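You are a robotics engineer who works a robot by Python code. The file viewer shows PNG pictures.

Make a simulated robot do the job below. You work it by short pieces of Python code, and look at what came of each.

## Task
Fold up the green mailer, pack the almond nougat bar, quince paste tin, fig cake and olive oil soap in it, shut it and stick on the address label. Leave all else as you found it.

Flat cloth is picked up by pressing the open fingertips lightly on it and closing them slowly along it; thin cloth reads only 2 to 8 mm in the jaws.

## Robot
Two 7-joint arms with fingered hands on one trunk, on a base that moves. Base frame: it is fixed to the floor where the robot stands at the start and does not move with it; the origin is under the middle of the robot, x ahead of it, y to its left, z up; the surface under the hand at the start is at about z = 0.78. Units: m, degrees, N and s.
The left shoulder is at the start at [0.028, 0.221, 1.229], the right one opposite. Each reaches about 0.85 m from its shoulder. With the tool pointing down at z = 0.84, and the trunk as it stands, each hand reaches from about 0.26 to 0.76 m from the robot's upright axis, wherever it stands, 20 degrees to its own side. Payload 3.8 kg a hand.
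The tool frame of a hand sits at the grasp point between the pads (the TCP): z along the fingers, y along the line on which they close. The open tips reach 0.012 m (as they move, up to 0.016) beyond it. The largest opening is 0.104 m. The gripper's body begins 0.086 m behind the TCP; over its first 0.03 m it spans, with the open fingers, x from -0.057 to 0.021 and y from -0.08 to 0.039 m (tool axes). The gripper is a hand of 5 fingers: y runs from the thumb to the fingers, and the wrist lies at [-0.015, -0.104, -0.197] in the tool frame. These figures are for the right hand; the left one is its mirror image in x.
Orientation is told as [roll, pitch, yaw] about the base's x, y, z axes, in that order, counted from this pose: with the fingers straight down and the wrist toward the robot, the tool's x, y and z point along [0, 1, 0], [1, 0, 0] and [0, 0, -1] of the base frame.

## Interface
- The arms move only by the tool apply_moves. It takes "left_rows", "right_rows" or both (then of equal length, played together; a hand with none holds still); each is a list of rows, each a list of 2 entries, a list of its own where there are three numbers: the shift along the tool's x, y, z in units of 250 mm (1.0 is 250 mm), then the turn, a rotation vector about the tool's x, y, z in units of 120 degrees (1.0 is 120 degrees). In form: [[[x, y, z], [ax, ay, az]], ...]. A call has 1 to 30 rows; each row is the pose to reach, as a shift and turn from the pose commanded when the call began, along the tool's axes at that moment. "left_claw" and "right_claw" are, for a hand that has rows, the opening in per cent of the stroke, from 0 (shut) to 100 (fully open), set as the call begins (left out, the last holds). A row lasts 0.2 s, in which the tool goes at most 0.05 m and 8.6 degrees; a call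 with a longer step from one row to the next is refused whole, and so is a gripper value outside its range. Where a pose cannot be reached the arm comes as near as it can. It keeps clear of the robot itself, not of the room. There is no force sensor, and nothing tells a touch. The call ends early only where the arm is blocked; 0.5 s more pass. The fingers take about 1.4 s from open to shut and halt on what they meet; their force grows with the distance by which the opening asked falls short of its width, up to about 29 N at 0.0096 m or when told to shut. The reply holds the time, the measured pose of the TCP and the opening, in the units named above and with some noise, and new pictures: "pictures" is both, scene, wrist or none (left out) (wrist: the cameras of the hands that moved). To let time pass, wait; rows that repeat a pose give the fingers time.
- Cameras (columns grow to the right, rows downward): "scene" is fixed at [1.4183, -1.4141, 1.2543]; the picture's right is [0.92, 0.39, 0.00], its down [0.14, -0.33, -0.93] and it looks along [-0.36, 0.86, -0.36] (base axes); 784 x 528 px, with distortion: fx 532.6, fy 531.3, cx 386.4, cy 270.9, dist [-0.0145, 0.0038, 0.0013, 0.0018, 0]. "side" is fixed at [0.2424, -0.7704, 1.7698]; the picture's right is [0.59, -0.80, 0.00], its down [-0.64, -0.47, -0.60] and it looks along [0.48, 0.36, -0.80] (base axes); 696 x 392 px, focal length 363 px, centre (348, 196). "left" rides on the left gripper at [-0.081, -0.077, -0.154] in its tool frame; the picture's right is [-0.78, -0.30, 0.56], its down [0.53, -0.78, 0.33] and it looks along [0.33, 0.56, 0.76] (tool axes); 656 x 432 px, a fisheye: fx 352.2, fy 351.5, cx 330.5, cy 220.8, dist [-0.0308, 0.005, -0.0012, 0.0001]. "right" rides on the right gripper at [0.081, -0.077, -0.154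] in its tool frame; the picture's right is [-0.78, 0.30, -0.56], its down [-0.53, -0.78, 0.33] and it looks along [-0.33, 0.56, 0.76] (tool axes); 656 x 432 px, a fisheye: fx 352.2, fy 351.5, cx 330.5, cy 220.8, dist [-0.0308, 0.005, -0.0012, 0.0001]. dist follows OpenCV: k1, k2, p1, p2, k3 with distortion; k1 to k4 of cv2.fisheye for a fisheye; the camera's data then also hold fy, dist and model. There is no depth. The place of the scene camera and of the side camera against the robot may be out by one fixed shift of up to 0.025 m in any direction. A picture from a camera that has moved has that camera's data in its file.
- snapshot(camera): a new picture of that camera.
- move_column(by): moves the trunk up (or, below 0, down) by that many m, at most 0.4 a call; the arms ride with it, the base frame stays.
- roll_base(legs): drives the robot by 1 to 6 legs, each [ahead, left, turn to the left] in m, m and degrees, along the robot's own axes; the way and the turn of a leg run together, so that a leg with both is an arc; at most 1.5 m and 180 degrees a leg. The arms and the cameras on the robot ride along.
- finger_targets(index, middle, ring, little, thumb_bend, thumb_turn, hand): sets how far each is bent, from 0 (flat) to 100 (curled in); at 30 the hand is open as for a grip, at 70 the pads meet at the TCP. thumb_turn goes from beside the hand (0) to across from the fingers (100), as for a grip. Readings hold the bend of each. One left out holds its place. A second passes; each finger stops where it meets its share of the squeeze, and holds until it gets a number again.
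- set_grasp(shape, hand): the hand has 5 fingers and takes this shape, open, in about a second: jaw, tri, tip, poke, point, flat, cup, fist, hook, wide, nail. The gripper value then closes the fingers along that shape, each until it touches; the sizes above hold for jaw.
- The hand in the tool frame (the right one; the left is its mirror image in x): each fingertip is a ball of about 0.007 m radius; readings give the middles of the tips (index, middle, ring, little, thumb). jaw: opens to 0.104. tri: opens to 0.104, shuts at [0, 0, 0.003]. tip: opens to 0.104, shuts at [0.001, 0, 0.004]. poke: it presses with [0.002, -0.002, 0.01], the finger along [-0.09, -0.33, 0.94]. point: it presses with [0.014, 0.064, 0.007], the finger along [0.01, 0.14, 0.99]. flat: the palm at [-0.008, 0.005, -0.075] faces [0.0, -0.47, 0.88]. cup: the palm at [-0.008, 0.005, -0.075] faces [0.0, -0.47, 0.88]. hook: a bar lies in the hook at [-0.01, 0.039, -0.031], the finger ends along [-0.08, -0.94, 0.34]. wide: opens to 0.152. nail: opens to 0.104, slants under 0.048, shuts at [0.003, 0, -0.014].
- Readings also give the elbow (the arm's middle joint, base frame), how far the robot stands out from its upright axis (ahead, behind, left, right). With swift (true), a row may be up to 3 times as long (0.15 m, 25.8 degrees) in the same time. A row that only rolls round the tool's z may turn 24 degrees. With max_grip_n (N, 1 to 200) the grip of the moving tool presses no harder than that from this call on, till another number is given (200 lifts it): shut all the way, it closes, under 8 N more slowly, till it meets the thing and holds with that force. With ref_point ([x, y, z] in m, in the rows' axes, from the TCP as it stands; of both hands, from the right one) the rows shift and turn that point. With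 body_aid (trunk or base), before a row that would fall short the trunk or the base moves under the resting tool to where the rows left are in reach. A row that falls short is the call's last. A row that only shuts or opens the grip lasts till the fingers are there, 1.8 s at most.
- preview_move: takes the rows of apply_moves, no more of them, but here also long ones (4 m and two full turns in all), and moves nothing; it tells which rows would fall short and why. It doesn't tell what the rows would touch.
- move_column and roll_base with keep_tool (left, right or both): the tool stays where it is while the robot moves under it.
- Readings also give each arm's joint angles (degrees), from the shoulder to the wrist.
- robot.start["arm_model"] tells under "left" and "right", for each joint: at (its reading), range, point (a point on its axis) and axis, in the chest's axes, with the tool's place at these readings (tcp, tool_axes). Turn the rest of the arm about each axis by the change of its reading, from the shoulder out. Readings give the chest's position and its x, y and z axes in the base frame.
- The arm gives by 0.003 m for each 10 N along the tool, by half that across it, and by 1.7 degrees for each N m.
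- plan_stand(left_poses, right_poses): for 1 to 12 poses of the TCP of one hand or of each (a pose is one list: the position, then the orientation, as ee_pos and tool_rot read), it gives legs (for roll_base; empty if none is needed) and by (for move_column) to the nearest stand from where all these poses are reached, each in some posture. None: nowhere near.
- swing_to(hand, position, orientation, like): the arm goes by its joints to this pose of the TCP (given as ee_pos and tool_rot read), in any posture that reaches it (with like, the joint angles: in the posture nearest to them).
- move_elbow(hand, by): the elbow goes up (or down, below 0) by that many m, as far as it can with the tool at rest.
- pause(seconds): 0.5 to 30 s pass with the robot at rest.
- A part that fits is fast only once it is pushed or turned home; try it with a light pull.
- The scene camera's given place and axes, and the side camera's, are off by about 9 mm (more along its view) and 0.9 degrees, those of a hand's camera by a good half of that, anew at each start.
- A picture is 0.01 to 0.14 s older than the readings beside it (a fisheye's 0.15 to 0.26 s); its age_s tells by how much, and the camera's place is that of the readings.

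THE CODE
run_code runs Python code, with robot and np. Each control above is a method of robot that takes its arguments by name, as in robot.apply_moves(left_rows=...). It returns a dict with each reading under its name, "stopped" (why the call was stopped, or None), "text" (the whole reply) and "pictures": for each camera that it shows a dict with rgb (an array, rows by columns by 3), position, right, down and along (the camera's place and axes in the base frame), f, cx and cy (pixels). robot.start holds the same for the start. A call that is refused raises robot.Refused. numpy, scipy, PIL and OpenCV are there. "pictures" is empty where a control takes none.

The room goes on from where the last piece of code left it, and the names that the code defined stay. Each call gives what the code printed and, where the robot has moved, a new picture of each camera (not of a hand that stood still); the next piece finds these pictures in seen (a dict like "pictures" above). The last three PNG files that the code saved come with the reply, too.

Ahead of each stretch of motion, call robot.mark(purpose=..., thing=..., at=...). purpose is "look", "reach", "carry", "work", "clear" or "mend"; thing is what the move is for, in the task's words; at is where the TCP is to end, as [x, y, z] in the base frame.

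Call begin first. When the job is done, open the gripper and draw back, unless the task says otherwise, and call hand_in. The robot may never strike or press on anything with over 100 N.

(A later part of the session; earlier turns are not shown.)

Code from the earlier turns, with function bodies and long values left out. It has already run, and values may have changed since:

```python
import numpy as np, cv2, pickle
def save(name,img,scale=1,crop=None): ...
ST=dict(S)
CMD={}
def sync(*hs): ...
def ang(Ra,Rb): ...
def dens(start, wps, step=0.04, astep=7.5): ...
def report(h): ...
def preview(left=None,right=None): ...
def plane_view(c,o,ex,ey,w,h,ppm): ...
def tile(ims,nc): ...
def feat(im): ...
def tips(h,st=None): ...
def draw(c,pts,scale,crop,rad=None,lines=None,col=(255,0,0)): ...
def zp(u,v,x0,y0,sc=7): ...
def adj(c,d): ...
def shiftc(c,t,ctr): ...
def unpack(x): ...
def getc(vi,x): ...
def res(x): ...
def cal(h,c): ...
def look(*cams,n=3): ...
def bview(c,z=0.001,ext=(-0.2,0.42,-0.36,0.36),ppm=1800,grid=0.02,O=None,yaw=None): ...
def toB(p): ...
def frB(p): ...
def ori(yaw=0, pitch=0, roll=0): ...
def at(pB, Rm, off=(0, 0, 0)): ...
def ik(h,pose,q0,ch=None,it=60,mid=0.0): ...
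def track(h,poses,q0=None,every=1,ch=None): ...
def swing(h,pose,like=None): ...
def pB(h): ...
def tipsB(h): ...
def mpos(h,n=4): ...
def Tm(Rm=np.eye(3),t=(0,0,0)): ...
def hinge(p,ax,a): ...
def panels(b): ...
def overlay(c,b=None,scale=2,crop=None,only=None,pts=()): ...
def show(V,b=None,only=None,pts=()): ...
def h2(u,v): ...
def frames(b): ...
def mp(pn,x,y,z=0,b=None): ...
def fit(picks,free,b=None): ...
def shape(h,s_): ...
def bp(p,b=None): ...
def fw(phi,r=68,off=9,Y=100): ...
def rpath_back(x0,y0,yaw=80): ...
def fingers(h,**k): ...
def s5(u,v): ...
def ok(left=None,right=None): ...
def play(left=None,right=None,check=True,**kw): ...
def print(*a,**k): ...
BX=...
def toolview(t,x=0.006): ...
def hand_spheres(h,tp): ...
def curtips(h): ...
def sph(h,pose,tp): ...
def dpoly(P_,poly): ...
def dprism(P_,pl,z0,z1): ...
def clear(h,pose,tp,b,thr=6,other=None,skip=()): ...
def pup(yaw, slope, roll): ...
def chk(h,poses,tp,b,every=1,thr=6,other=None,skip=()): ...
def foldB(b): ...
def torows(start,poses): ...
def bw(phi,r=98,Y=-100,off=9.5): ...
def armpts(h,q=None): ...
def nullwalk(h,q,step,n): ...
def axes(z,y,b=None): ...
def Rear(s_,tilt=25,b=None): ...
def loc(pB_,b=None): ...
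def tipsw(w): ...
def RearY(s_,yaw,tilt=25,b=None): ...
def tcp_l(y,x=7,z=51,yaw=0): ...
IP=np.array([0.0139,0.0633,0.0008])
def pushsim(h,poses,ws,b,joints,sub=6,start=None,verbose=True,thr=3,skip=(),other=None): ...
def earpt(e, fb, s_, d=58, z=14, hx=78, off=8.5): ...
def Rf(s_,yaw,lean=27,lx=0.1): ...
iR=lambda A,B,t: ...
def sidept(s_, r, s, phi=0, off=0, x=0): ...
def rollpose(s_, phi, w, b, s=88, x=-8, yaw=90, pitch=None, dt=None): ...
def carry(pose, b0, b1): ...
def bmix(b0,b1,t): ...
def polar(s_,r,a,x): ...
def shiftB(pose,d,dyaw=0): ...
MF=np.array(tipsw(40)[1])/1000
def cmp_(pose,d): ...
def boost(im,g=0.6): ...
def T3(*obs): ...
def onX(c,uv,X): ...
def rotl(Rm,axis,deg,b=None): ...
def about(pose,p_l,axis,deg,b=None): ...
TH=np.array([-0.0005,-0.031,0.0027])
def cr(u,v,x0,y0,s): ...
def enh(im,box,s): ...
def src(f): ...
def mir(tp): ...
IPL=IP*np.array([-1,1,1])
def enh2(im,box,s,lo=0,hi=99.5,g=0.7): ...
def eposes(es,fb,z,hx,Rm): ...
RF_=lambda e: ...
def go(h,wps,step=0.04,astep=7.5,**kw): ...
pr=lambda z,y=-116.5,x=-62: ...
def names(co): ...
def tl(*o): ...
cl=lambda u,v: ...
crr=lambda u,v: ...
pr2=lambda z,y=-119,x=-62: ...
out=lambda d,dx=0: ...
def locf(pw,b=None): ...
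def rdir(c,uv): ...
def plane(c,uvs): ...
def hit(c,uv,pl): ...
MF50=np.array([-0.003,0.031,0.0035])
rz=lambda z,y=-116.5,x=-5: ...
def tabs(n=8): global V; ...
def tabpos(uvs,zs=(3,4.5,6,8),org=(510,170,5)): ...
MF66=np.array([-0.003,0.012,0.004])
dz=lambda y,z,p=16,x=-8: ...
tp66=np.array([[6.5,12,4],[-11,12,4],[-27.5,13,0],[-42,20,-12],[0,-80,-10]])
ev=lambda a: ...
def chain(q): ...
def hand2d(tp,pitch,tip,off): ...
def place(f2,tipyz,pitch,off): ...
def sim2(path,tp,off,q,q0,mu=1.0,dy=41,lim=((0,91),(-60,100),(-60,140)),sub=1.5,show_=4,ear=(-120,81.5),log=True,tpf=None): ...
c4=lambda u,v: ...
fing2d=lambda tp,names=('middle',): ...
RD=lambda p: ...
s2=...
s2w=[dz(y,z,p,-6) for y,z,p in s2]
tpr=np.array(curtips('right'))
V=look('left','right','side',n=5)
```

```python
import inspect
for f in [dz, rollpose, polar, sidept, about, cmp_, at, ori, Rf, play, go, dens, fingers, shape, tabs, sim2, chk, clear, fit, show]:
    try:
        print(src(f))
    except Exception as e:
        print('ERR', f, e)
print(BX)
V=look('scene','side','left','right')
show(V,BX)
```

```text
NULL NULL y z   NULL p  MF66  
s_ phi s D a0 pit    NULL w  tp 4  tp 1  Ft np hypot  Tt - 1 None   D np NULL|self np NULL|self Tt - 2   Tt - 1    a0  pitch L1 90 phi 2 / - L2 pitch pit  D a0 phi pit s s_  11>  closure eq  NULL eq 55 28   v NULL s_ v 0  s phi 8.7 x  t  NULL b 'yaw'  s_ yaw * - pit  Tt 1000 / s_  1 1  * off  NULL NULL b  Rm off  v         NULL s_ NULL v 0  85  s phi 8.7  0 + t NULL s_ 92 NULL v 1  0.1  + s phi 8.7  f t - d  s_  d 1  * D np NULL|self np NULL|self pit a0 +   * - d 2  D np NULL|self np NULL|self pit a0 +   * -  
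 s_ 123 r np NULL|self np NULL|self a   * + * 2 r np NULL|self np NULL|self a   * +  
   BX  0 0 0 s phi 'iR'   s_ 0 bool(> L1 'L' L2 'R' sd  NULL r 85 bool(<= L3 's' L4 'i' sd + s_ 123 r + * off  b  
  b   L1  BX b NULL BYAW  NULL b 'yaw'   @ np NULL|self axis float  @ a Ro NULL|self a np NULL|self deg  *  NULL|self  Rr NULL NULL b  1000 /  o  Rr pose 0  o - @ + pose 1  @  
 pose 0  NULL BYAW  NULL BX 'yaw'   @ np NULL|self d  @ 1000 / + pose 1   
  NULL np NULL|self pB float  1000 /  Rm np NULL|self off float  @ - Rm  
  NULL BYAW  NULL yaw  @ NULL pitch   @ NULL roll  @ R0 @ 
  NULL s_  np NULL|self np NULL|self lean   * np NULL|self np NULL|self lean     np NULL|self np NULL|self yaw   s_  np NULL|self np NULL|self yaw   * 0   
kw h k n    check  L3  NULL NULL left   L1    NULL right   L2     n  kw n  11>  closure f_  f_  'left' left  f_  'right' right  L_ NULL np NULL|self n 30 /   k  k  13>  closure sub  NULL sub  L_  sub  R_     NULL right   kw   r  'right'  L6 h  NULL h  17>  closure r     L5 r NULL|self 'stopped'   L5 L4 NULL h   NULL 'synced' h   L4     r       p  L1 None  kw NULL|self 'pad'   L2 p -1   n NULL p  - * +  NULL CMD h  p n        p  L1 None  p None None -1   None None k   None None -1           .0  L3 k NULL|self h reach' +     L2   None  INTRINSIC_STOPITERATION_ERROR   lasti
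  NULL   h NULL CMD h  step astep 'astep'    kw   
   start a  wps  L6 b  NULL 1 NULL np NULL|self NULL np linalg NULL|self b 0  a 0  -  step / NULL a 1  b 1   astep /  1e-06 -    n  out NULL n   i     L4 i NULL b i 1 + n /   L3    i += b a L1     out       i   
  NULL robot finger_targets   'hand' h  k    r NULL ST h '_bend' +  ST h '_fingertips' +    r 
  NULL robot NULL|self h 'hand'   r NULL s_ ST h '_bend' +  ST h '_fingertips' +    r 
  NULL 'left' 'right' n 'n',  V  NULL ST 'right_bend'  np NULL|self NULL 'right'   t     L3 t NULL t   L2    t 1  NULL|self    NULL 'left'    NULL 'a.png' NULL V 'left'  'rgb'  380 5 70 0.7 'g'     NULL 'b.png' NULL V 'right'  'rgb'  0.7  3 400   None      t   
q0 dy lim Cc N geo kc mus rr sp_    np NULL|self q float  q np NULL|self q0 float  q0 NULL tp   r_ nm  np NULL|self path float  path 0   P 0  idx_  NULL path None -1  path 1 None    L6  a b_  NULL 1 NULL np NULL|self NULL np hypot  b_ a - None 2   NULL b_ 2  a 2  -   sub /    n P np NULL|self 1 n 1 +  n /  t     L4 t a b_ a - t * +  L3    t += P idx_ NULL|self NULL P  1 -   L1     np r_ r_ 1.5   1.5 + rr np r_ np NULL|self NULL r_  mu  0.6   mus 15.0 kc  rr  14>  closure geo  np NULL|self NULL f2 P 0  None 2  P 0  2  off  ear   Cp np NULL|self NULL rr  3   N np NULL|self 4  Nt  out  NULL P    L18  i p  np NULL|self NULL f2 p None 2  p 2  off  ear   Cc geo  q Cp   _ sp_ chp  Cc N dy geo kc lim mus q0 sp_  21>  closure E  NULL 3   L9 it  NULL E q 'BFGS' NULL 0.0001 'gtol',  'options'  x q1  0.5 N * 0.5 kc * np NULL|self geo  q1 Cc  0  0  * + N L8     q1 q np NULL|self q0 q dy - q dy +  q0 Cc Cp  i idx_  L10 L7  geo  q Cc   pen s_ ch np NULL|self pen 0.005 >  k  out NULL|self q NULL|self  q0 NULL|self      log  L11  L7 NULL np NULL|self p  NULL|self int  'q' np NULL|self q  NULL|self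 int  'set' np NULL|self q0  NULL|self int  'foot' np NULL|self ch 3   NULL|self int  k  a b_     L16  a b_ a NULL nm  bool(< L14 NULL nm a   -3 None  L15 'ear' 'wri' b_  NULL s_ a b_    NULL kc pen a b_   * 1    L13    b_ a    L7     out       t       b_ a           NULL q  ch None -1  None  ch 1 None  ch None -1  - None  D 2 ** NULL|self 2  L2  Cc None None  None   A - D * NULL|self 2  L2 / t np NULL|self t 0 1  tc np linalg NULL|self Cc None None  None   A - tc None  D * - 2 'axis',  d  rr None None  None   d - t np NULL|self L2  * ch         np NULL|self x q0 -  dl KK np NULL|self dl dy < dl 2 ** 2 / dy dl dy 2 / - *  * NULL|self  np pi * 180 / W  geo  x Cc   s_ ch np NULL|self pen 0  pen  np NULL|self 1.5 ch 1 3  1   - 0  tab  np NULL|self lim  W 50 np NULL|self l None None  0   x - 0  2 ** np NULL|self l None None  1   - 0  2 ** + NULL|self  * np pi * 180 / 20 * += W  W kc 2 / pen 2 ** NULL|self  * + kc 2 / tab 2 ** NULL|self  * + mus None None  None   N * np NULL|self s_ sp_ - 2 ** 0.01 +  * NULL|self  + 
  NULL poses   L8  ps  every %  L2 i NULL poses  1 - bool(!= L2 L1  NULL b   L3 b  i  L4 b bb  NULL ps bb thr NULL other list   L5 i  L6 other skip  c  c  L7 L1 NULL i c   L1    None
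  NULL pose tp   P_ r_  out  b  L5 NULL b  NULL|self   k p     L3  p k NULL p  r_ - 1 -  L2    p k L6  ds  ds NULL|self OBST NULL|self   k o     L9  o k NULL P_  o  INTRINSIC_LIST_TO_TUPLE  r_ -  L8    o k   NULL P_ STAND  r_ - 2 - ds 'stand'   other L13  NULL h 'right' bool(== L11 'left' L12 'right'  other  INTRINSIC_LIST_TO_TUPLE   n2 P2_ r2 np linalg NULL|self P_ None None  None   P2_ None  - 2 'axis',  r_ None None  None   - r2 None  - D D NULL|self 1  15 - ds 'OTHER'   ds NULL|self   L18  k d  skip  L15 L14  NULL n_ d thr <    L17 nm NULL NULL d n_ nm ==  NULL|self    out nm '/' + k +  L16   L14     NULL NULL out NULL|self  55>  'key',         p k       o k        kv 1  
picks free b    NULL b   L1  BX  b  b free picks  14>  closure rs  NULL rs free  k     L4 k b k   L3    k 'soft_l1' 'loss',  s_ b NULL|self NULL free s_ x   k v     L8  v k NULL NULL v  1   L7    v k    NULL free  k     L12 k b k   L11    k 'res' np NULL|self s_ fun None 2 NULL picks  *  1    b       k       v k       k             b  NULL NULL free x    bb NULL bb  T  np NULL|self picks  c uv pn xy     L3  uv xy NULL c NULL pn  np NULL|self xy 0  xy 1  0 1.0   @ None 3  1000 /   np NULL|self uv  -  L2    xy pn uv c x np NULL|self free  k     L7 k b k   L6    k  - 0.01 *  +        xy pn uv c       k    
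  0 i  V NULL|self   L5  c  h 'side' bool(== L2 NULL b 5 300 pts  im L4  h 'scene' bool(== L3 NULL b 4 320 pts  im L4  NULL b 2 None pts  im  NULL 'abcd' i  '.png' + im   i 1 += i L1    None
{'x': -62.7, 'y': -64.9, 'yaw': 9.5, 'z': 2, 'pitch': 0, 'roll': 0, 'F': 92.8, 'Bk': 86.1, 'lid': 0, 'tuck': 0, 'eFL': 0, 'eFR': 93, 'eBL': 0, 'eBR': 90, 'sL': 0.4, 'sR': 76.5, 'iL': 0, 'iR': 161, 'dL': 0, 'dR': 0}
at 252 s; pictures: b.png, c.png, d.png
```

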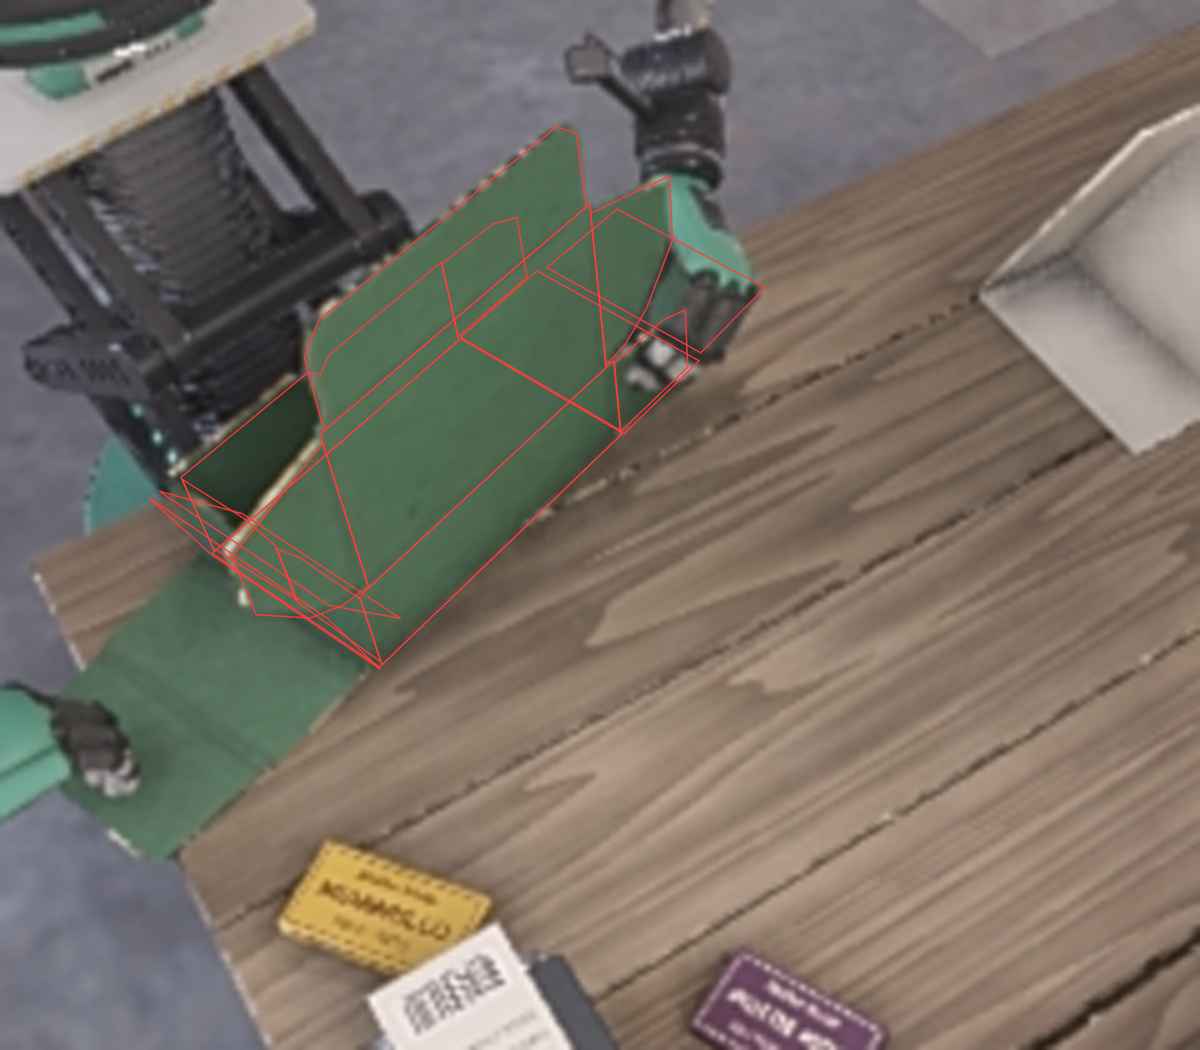

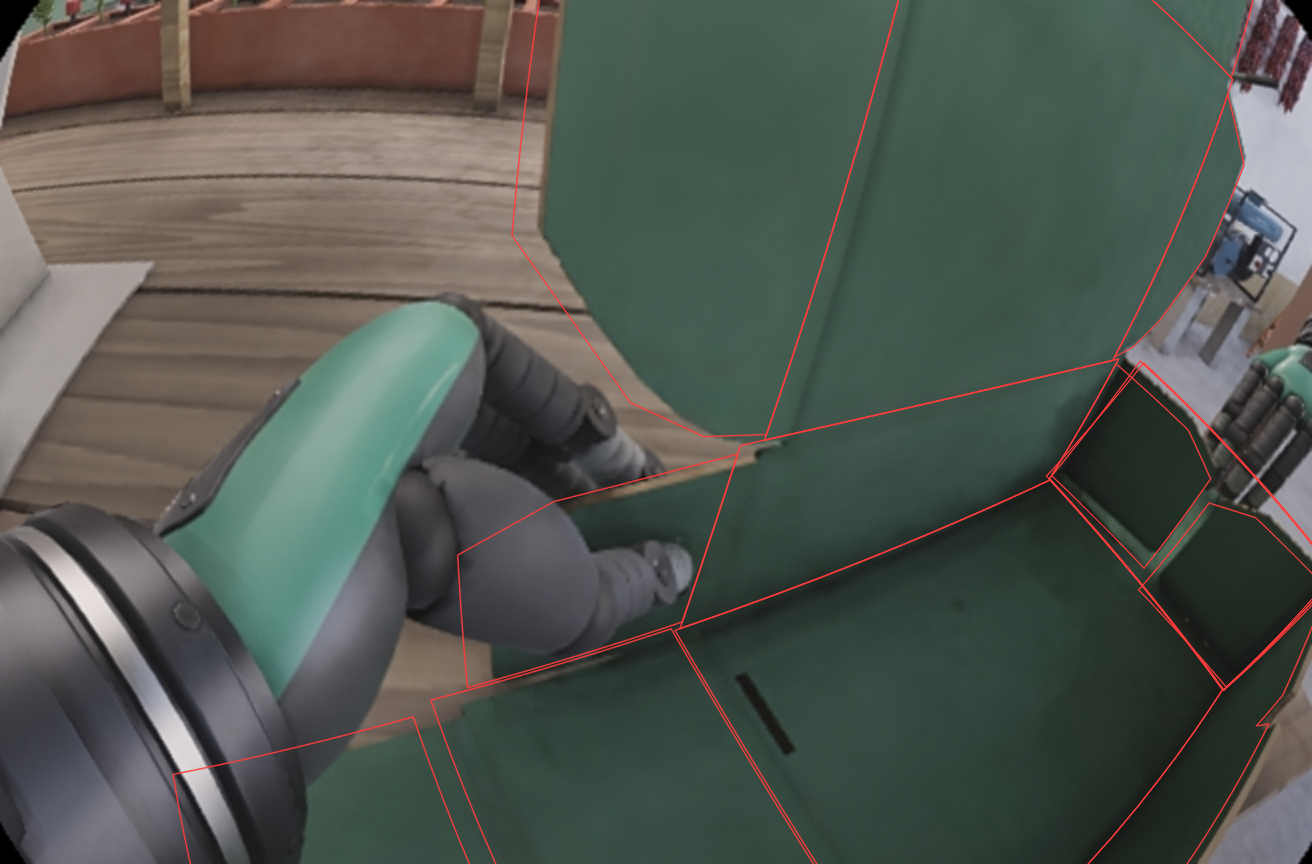

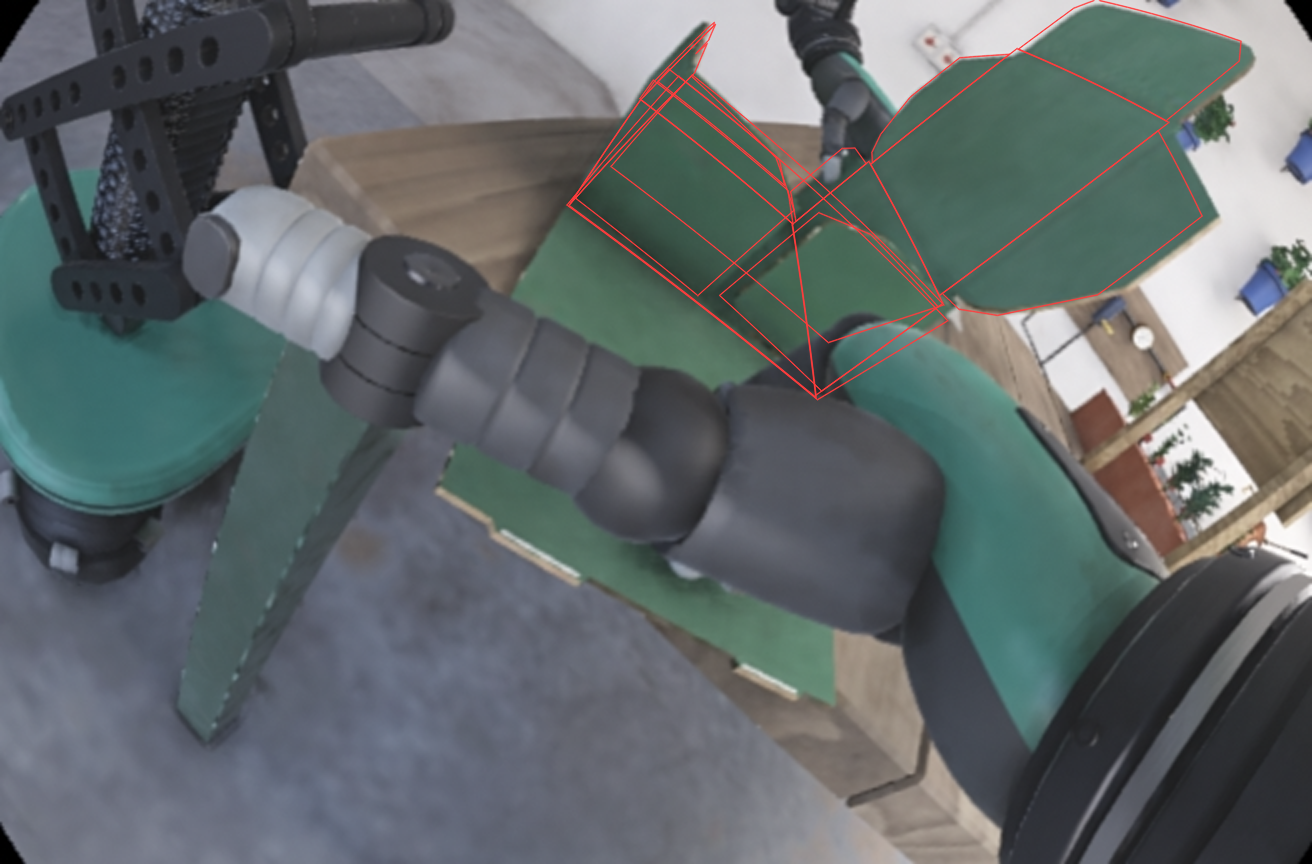

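```python
import inspect
names=[k for k,v in globals().items() if inspect.isfunction(v)]
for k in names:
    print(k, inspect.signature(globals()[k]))
print(MF66, RD, TH, MF, MF50, IP, IPL)
print(ST.keys())
print(tipsB('right'), tipsB('left'))
print(curtips('right'))
print([np.round(loc(t),1) for t in tipsB('right')])
print([np.round(loc(t),1) for t in tipsB('left')])
```

```text
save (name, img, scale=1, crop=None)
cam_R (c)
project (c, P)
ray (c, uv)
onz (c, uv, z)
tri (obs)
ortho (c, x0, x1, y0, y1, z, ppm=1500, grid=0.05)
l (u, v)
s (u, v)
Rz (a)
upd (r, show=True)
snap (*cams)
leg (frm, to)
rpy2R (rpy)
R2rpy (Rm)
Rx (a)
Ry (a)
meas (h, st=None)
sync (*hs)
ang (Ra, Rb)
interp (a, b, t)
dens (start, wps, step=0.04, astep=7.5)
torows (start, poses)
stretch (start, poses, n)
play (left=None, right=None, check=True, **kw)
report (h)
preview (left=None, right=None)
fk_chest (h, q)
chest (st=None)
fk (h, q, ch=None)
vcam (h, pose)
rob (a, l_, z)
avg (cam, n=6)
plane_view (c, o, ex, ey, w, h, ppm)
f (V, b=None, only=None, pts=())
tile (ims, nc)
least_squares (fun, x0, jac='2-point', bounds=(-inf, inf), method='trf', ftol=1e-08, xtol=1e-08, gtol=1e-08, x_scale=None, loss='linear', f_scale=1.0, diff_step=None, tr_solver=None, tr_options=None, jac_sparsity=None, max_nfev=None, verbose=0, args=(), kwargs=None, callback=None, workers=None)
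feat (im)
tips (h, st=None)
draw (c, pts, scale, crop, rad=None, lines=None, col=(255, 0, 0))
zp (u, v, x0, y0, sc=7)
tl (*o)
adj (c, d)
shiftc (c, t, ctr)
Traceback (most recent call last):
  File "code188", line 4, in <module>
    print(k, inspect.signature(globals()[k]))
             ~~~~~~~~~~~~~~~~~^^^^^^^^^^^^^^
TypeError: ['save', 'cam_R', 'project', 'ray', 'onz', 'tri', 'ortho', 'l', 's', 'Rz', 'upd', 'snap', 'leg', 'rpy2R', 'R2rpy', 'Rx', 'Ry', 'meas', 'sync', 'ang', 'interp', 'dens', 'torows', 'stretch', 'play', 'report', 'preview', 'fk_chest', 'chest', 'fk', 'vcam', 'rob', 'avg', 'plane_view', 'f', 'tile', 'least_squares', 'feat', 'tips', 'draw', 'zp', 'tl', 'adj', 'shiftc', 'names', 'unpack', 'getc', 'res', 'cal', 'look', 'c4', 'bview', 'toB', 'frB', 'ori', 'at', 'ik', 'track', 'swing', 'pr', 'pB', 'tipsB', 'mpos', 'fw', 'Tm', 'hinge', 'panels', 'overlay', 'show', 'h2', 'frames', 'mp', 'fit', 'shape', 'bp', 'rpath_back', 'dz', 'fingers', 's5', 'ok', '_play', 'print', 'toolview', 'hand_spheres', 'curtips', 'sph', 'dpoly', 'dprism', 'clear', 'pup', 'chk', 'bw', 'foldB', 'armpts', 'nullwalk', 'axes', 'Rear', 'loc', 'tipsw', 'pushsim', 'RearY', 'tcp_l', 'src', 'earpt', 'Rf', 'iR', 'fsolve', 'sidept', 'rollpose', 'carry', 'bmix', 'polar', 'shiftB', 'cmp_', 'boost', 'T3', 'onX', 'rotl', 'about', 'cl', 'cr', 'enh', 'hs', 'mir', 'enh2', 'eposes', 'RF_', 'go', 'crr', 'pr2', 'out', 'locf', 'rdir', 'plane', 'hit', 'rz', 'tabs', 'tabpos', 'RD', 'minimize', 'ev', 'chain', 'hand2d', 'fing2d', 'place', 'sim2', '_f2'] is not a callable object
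at 252 s; pictures: none, as the robot has not moved
```

```python
print(MF66, TH, MF, MF50, IP, IPL)
print(ST.keys())
print(tipsB('right'), tipsB('left'))
print(curtips('right'))
print([np.round(loc(t),1) for t in tipsB('right')])
print([np.round(loc(t),1) for t in tipsB('left')])
```

```text
getc (vi, x)
res (x)
cal (h, c)
look (*cams, n=3)
c4 (u, v)
bview (c, z=0.001, ext=(-0.2, 0.42, -0.36, 0.36), ppm=1800, grid=0.02, O=None, yaw=None)
toB (p)
frB (p)
ori (yaw=0, pitch=0, roll=0)
at (pB, Rm, off=(0, 0, 0))
ik (h, pose, q0, ch=None, it=60, mid=0.0)
track (h, poses, q0=None, every=1, ch=None)
swing (h, pose, like=None)
pr (z, y=-116.5, x=-62)
pB (h)
tipsB (h)
mpos (h, n=4)
fw (phi, r=68, off=9, Y=100)
Tm (Rm=array([[1., 0., 0.],
       [0., 1., 0.],
       [0., 0., 1.]]), t=(0, 0, 0))
hinge (p, ax, a)
panels (b)
overlay (c, b=None, scale=2, crop=None, only=None, pts=())
show (V, b=None, only=None, pts=())
h2 (u, v)
frames (b)
mp (pn, x, y, z=0, b=None)
fit (picks, free, b=None)
shape (h, s_)
bp (p, b=None)
rpath_back (x0, y0, yaw=80)
dz (y, z, p=16, x=-8)
fingers (h, **k)
s5 (u, v)
ok (left=None, right=None)
_play (left=None, right=None, lc=None, rc=None, pad=False, verbose=True, **kw)
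toolview (t, x=0.006)
hand_spheres (h, tp)
curtips (h)
sph (h, pose, tp)
dpoly (P_, poly)
dprism (P_, pl, z0, z1)
clear (h, pose, tp, b, thr=6, other=None, skip=())
pup (yaw, slope, roll)
chk (h, poses, tp, b, every=1, thr=6, other=None, skip=())
bw (phi, r=98, Y=-100, off=9.5)
foldB (b)
armpts (h, q=None)
nullwalk (h, q, step, n)
axes (z, y, b=None)
Rear (s_, tilt=25, b=None)
loc (pB_, b=None)
tipsw (w)
pushsim (h, poses, ws, b, joints, sub=6, start=None, verbose=True, thr=3, skip=(), other=None)
RearY (s_, yaw, tilt=25, b=None)
tcp_l (y, x=7, z=51, yaw=0)
src (f)
earpt (e, fb, s_, d=58, z=14, hx=78, off=8.5)
Rf (s_, yaw, lean=27, lx=0.1)
iR (A, B, t)
fsolve (func, x0, args=(), fprime=None, full_output=0, col_deriv=0, xtol=1.49012e-08, maxfev=0, band=None, epsfcn=None, factor=100, diag=None)
sidept (s_, r, s, phi=0, off=0, x=0)
rollpose (s_, phi, w, b, s=88, x=-8, yaw=90, pitch=None, dt=None)
carry (pose, b0, b1)
bmix (b0, b1, t)
polar (s_, r, a, x)
shiftB (pose, d, dyaw=0)
cmp_ (pose, d)
boost (im, g=0.6)
T3 (*obs)
onX (c, uv, X)
rotl (Rm, axis, deg, b=None)
about (pose, p_l, axis, deg, b=None)
cl (u, v)
cr (u, v, x0, y0, s)
enh (im, box, s)
hs (h, tp)
mir (tp)
enh2 (im, box, s, lo=0, hi=99.5, g=0.7)
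eposes (es, fb, z, hx, Rm)
RF_ (e)
go (h, wps, step=0.04, astep=7.5, **kw)
crr (u, v)
pr2 (z, y=-119, x=-62)
out (d, dx=0)
locf (pw, b=None)
rdir (c, uv)
plane (c, uvs)
hit (c, uv, pl)
rz (z, y=-116.5, x=-5)
tabs (n=8)
tabpos (uvs, zs=(3, 4.5, 6, 8), org=(510, 170, 5))
RD (p)
minimize (fun, x0, args=(), method=None, jac=None, hess=None, hessp=None, bounds=None, constraints=(), tol=None, callback=None, options=None)
ev (a)
chain (q)
hand2d (tp, pitch, tip, off)
fing2d (tp, names=('middle',))
place (f2, tipyz, pitch, off)
sim2 (path, tp, off, q, q0, mu=1.0, dy=41, lim=((0, 91), (-60, 100), (-60, 140)), sub=1.5, show_=4, ear=(-120, 81.5), log=True, tpf=None)
_f2 (tp, names=('middle', 'thumb'))
[-0.003  0.012  0.004] [-0.0005 -0.031   0.0027] [-0.011   0.0266  0.0076] [-0.003   0.031   0.0035] [0.0139 0.0633 0.0008] [-0.0139  0.0633  0.0008]
dict_keys(['stopped', 'text', 'time_s', 'left_ee_pos', 'left_tool_rot', 'left_grip_width', 'left_shape', 'left_bend', 'left_fingertips', 'left_joint angles', 'left_elbow', 'right_ee_pos', 'right_tool_rot', 'right_grip_width', 'right_shape', 'right_bend', 'right_fingertips', 'right_joint angles', 'right_elbow', 'trunk travel left (down, up)', 'robot x, y, heading', 'stands out', 'chest position', 'chest axes', 'pictures', 'arm_model', 'taken', 'cut short', "left joints allow a turn about the tool's z of", "right joints allow a turn about the tool's z of", 'right hand out of reach, approached as far as the arm can', 'stopped in row 5 (right hand)'])
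[[ -34.1 -341.7    9.2]
 [ -16.4 -344.9   11.5]
 [   0.3 -341.7   14.5]
 [  14.2 -335.9   26.9]
 [-122.  -435.8   77.9]] [[  1.1  81.4  58. ]
 [ -0.5  92.4  44.2]
 [ -1.9 105.2  34.6]
 [ -1.4 124.   30.7]
 [-11.8  84.   52.8]]
[[  6.2  16.6   5.7]
 [-10.8  11.6   1.7]
 [-27.8  13.   -1. ]
 [-42.4  20.1 -11.7]
 [108.1 -36.7 -84.1]]
[array([ -17.5, -277.7,    9.2]), array([  -0.5, -283.8,   11.5]), array([  16.5, -283.4,   14.5]), array([  31.1, -280. ,   26.9]), array([-119.7, -356. ,   77.9])]
[array([ 87.1, 133.8,  58. ]), array([ 87.3, 144.9,  44.2]), array([ 88. , 157.7,  34.6]), array([ 91.6, 176.2,  30.7]), array([ 74.8, 138.5,  52.8])]
at 252 s; pictures: none, as the robot has not moved
```

```python
print(tp66)
print(fing2d(tp66))
print(src(chain)); print(src(place)); print(src(fing2d))
print(chain([90,90,90]))
print(chain([41,41,41]))
def cpt(q,s,off=8.5):
    ch=chain(q); d=(ch[3]-ch[2]); d=d/np.linalg.norm(d); n=np.array([-d[1],d[0]])
    return ch[2]+d*s+n*off
for q,s_ in [((41,41,41),28),((55,43,43),27),((70,45,45),25),((88,50,48),22),((90,65,56),18),((90,82,64),16),((90,100,64),16)]:
    print(q,np.round(cpt(q,s_),1))
```

```text
[[  6.5  12.    4. ]
 [-11.   12.    4. ]
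 [-27.5  13.    0. ]
 [-42.   20.  -12. ]
 [  0.  -80.  -10. ]]
(array([[ 32.    , -80.    ],
       [ 32.9535, -73.3538],
       [ 33.907 , -66.7075],
       [ 34.8605, -60.0613],
       [ 35.814 , -53.415 ],
       [ 36.7674, -46.7688],
       [ 37.7209, -40.1226],
       [ 38.6744, -33.4763],
       [ 38.6744, -33.4763],
       [ 35.1178, -28.4795],
       [ 31.5612, -23.4826],
       [ 28.0047, -18.4858],
       [ 24.4481, -13.489 ],
       [ 20.8915,  -8.4921],
       [ 17.3349,  -3.4953],
       [ 12.    ,   4.    ]]), array([10.    ,  9.9286,  9.8571,  9.7857,  9.7143,  9.6429,  9.5714,  9.5   ,  9.5   ,  9.25  ,  9.    ,  8.75  ,  8.5   ,  8.25  ,  8.    ,  7.5   ]), array(['middle1', 'middle1', 'middle1', 'middle1', 'middle1', 'middle1', 'middle1', 'middle1', 'middle2', 'middle2', 'middle2', 'middle2', 'middle2', 'middle2',
       'middle2', 'middleT'], dtype='<U7'))
  np NULL|self -123 1.5   H 85 NULL q 0   * + A 7 NULL q 0  q 1  +  * + B_ 81 NULL q 0  q 1  + q 2  +  * + C_ np NULL|self A C_   
  np NULL|self np NULL|self pitch   np NULL|self np NULL|self pitch   cp f2 np NULL|self off  - d  np c_ tipyz 0  d None None  0   cp * + d None None  1   sp * + tipyz 1  d None None  0   sp * + d None None  1   cp * -   
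 NULL names  
[[-123.     1.5]
 [-123.    86.5]
 [-116.    86.5]
 [-116.     5.5]]
[[-123.        1.5   ]
 [-187.1503   57.265 ]
 [-188.1245   64.1969]
 [-144.0088  132.1292]]
(41, 41, 41) [-180.    92.3]
(55, 43, 43) [-155.1  101.7]
(70, 45, 45) [-128.5  104.3]
(88, 50, 48) [-98.   97.3]
(90, 65, 56) [-96.8  87.5]
(90, 82, 64) [-100.1   79. ]
(90, 100, 64) [-103.5   72.2]
at 252 s; pictures: none, as the robot has not moved
```

```python
pathA=[(-195,92,16),(-180,92,16),(-155,100,16),(-128,102,16),(-110,98,16),(-98,93,16),(-96,86,16),(-98,79,16),(-101,71,16),(-102,62,16),(-103,50,16),(-104,38,16),(-106,26,14),(-107.5,16,12)]
import time
for mu in (1.0,):
    t0=time.time()
    o=sim2(pathA,tp66,np.array([12.,4.]),(41,41,41),(41,41,41),mu=mu,lim=((0,91),(-60,130),(-60,140)))
    print(time.time()-t0)
```

```text
[-195   92   16] q [41 41 41] set [41 41 41] foot [-144  132] []
[-180   92   16] q [41 41 41] set [41 41 41] foot [-142  132] []
[-155  100   16] q [53 46 45] set [41 41 41] foot [-106  123] [('leT', 'i', 27, np.float64(0.5))]
[-128  102   16] q [63 51 49] set [41 41 41] foot [-81 107] [('leT', 'i', 34, np.float64(0.8))]
[-110   98   16] q [66 55 53] set [41 41 41] foot [-73  92] [('leT', 'i', 44, np.float64(1.0))]
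[-98  93  16] q [67 58 56] set [41 41 41] foot [-71  83] [('leT', 'i', 53, np.float64(1.0))]
[-96  86  16] q [69 51 69] set [41 41 41] foot [-70  74] [('leT', 'i', 53, np.float64(22.8)), ('ear', 'i', 30, np.float64(35.8))]
[-98  79  16] q [66 66 63] set [41 41 41] foot [-74  63] [('leT', 'i', 54, np.float64(1.5))]
[-101   71   16] q [64 70 67] set [41 41 41] foot [-80  53] [('leT', 'i', 55, np.float64(1.7))]
[-102   62   16] q [63 75 71] set [41 41 41] foot [-85  43] [('leT', 'i', 57, np.float64(1.9))]
[-103   50   16] q [59 80 76] set [41 41 41] foot [-94  33] [('leT', 'i', 64, np.float64(2.0))]
[-104   38   16] q [55 85 78] set [41 44 41] foot [-103   26] [('leT', 'i', 72, np.float64(1.9))]
[-106   26   14] q [51 92 78] set [41 51 41] foot [-110   18] [('leT', 'i', 78, np.float64(1.8))]
[-108   16   12] q [47 96 80] set [41 55 41] foot [-116   13] [('leT', 'i', 85, np.float64(2.0))]
10.107284307479858
at 252 s; pictures: none, as the robot has not moved
```

```python
p0=dz(-283,8.5,18,-6)
print(np.round((p0[0]-CMD['right'][0])*1000,1), ang(p0[1],CMD['right'][1]))
Lw=[about(CMD['left'],[79,0,2],[0,1,0],-a) for a in (2.2,4.5)]
Rw=[CMD['right'],dz(-282,14,18,-6)]+dens(dz(-282,14,18,-6),[dz(-280,35,19,-6),dz(-274,62,22,-6),dz(-263,90,26,-6),dz(-252,112,30,-6),dz(-246,132,34,-6)],0.025)
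print(len(Rw)); 
preview(right=Rw)
robot.mark(purpose='mend',thing='green mailer: let the right flap up and set the back wall upright',at=[float(v) for v in Rw[-1][0]])
r=play(left=Lw,right=Rw,pad='end')
BX.update(Bk=89.5,sR=41,iR=82)
V=look('side','left','right')
show(V,BX)
```

```text
[0. 0. 0.] 0.0
9
left t=253.9 pos [ 0.8328 -0.1196  0.8334] err mm [-1.7 -0.2  2.8] ang 0.4 w 0.0002 q [41.8, 63.2, -55.2, 118.3, 31.0, -18.5, 84.7]
right t=253.9 pos [ 0.4315 -0.0421  0.9086] err mm [-0.6  1.4  1. ] ang 0.5 w 0.125 q [57.6, 49.7, -24.6, 58.9, 124.4, -110.4, -87.8]
at 254 s; pictures: scene, right, left, side, a.png, b.png, c.png
```

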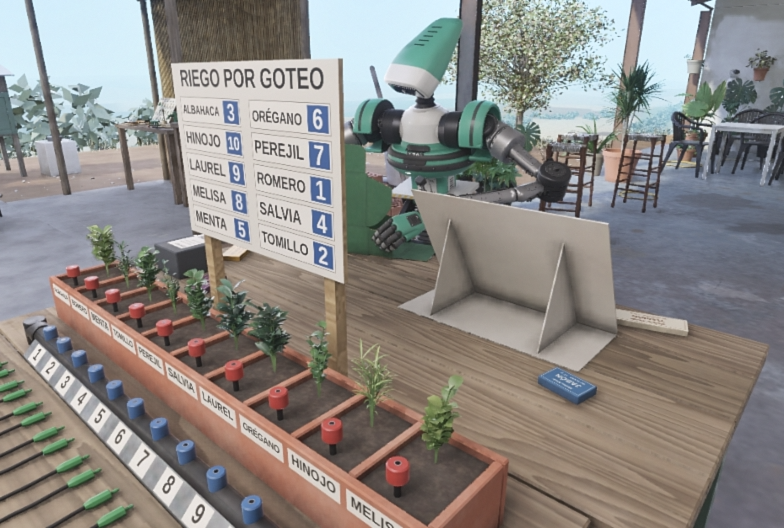

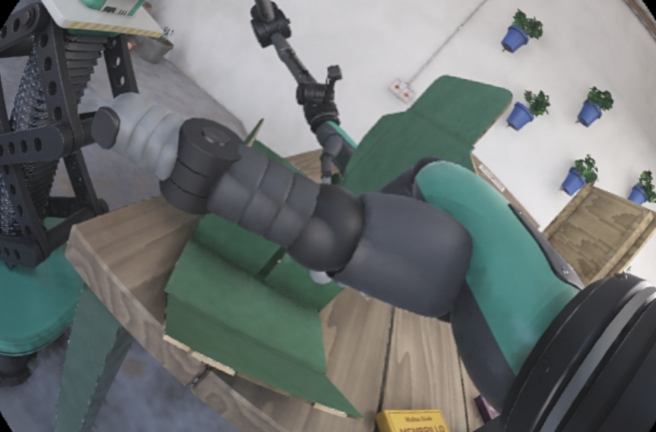

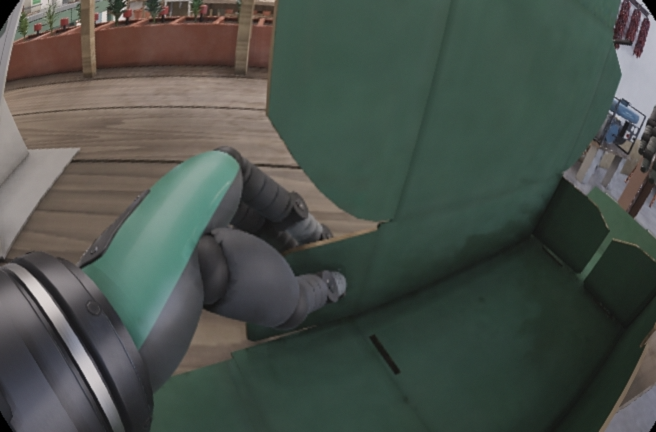

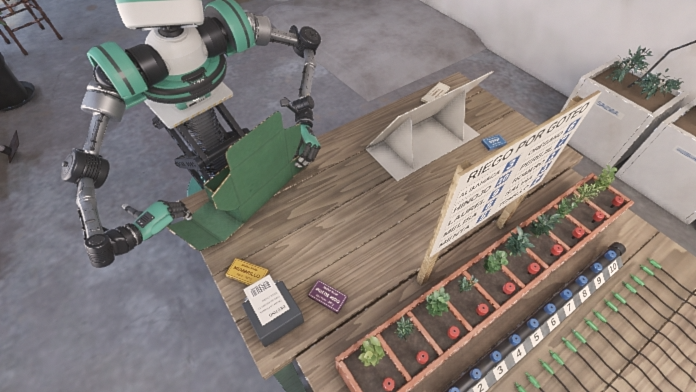

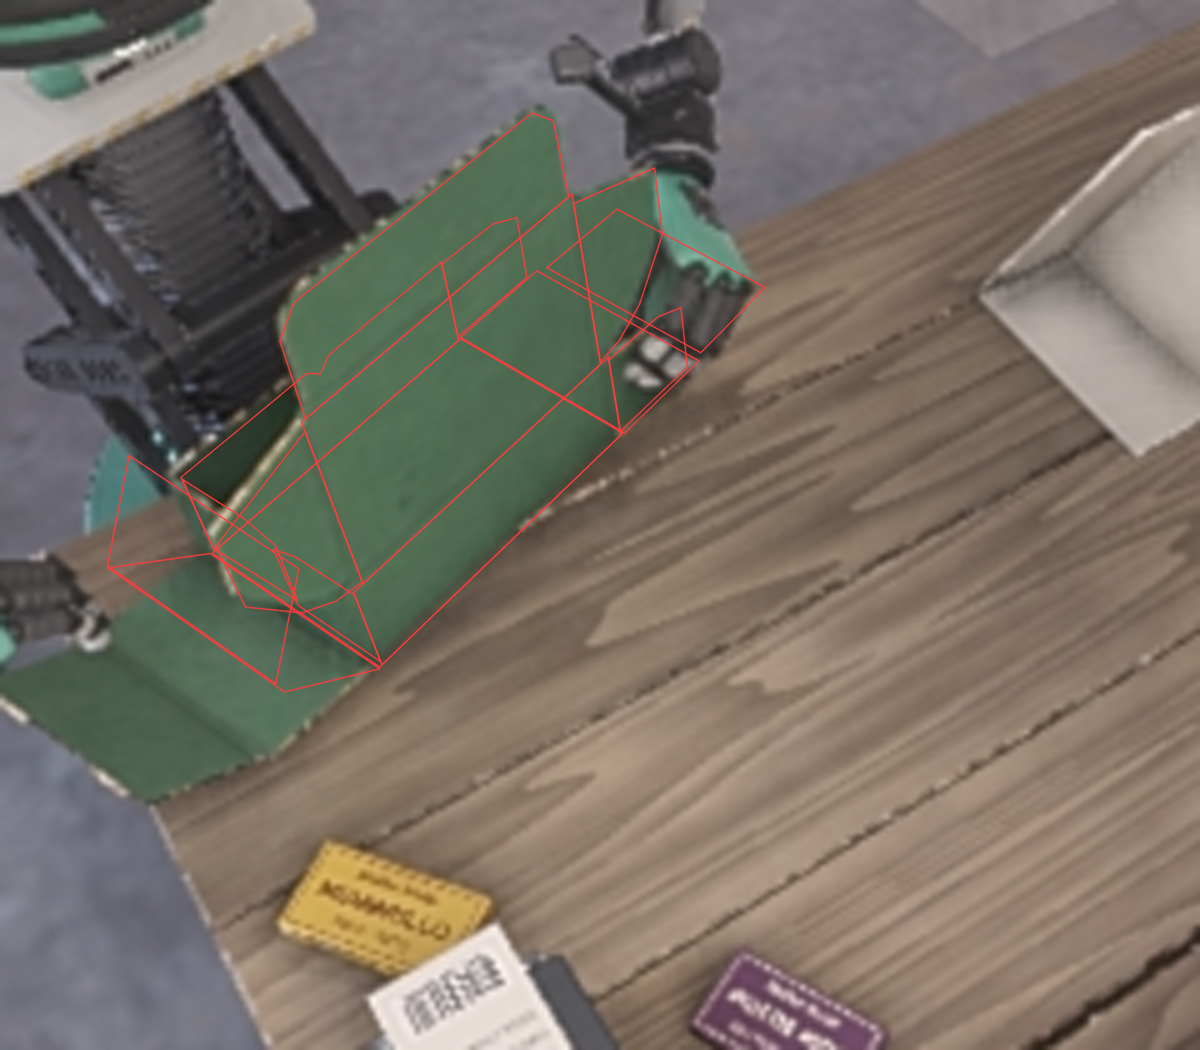

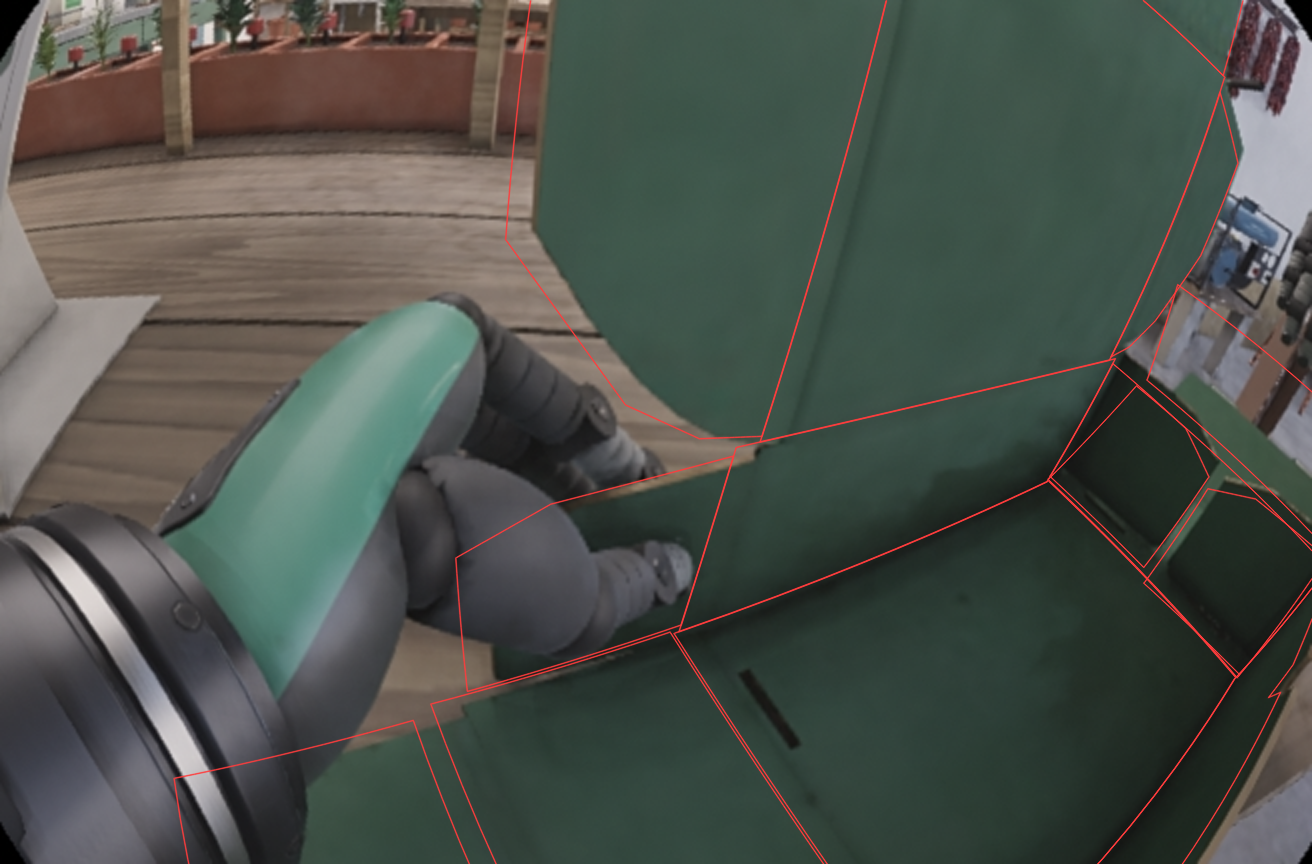

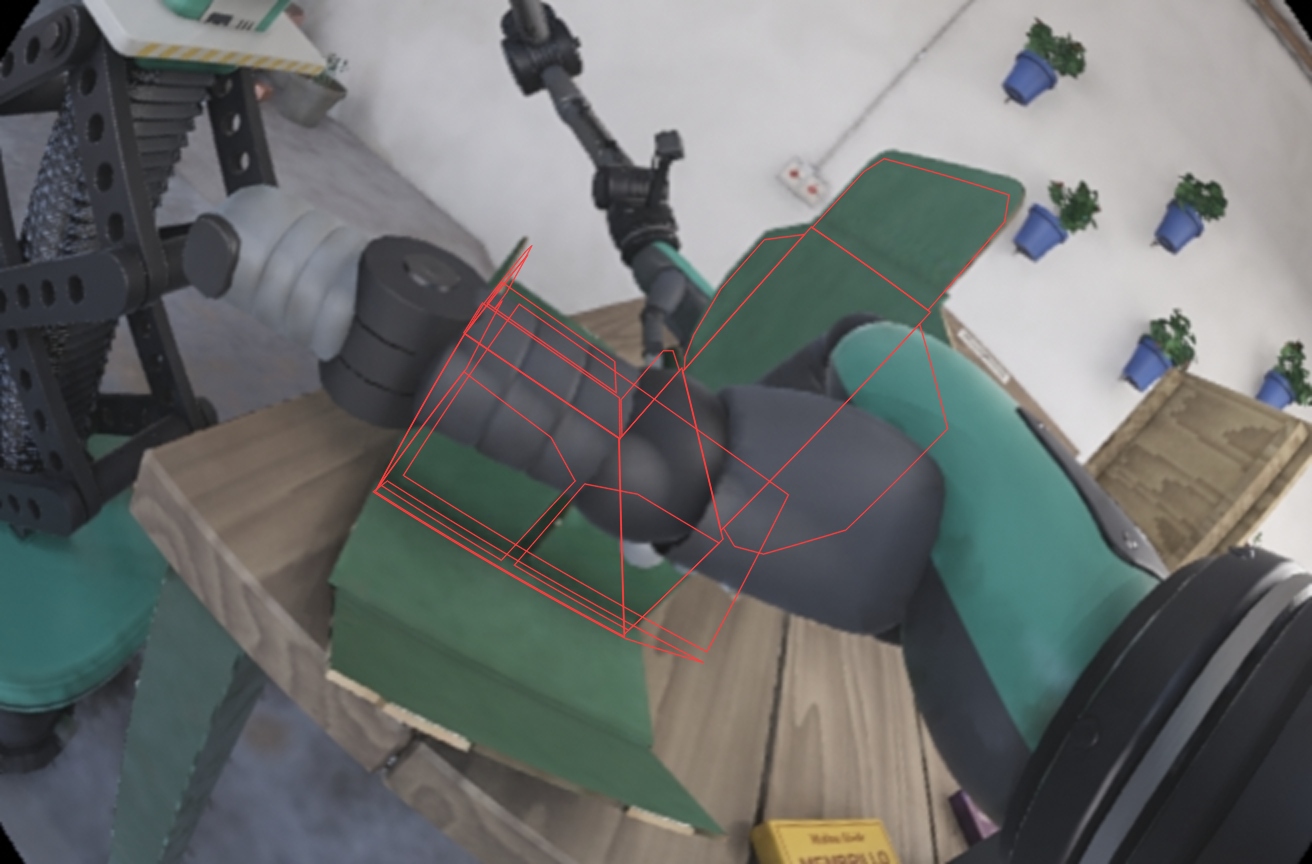

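```python
R_=V['right']; S_=V['side']; L_=V['left']
print('walltop back',tl((R_,h2(653,745)),(S_,s5(275,755))))
print('foot back',tl((R_,h2(722,833)),(S_,s5(150,803))))
print('foot front',tl((R_,h2(327,676)),(S_,s5(0,685))))
V=look('right','side',n=8)
save('a.png',boost(V['right']['rgb'],0.7),5,(150,230,380,425))
save('b.png',boost(V['side']['rgb'],0.7),9,(150,170,270,260))
print(src(panels)[:100])
```

```text
walltop back (array([  81.8, -210.3,   17.2]), ([0.0009, 0.0009],))
foot back (array([  73.6, -284.8,   60.3]), ([0.0016, 0.0016],))
foot front (array([ -70.3, -281.9,   51.2]), ([0.0011, 0.0011],))
out    NULL NULL b 'yaw'   NULL b 'pitch'   @ NULL b 'roll'   @ b 'x'  b 'y'  b 'z'    T0  out  out
at 254 s; pictures: a.png, b.png
```

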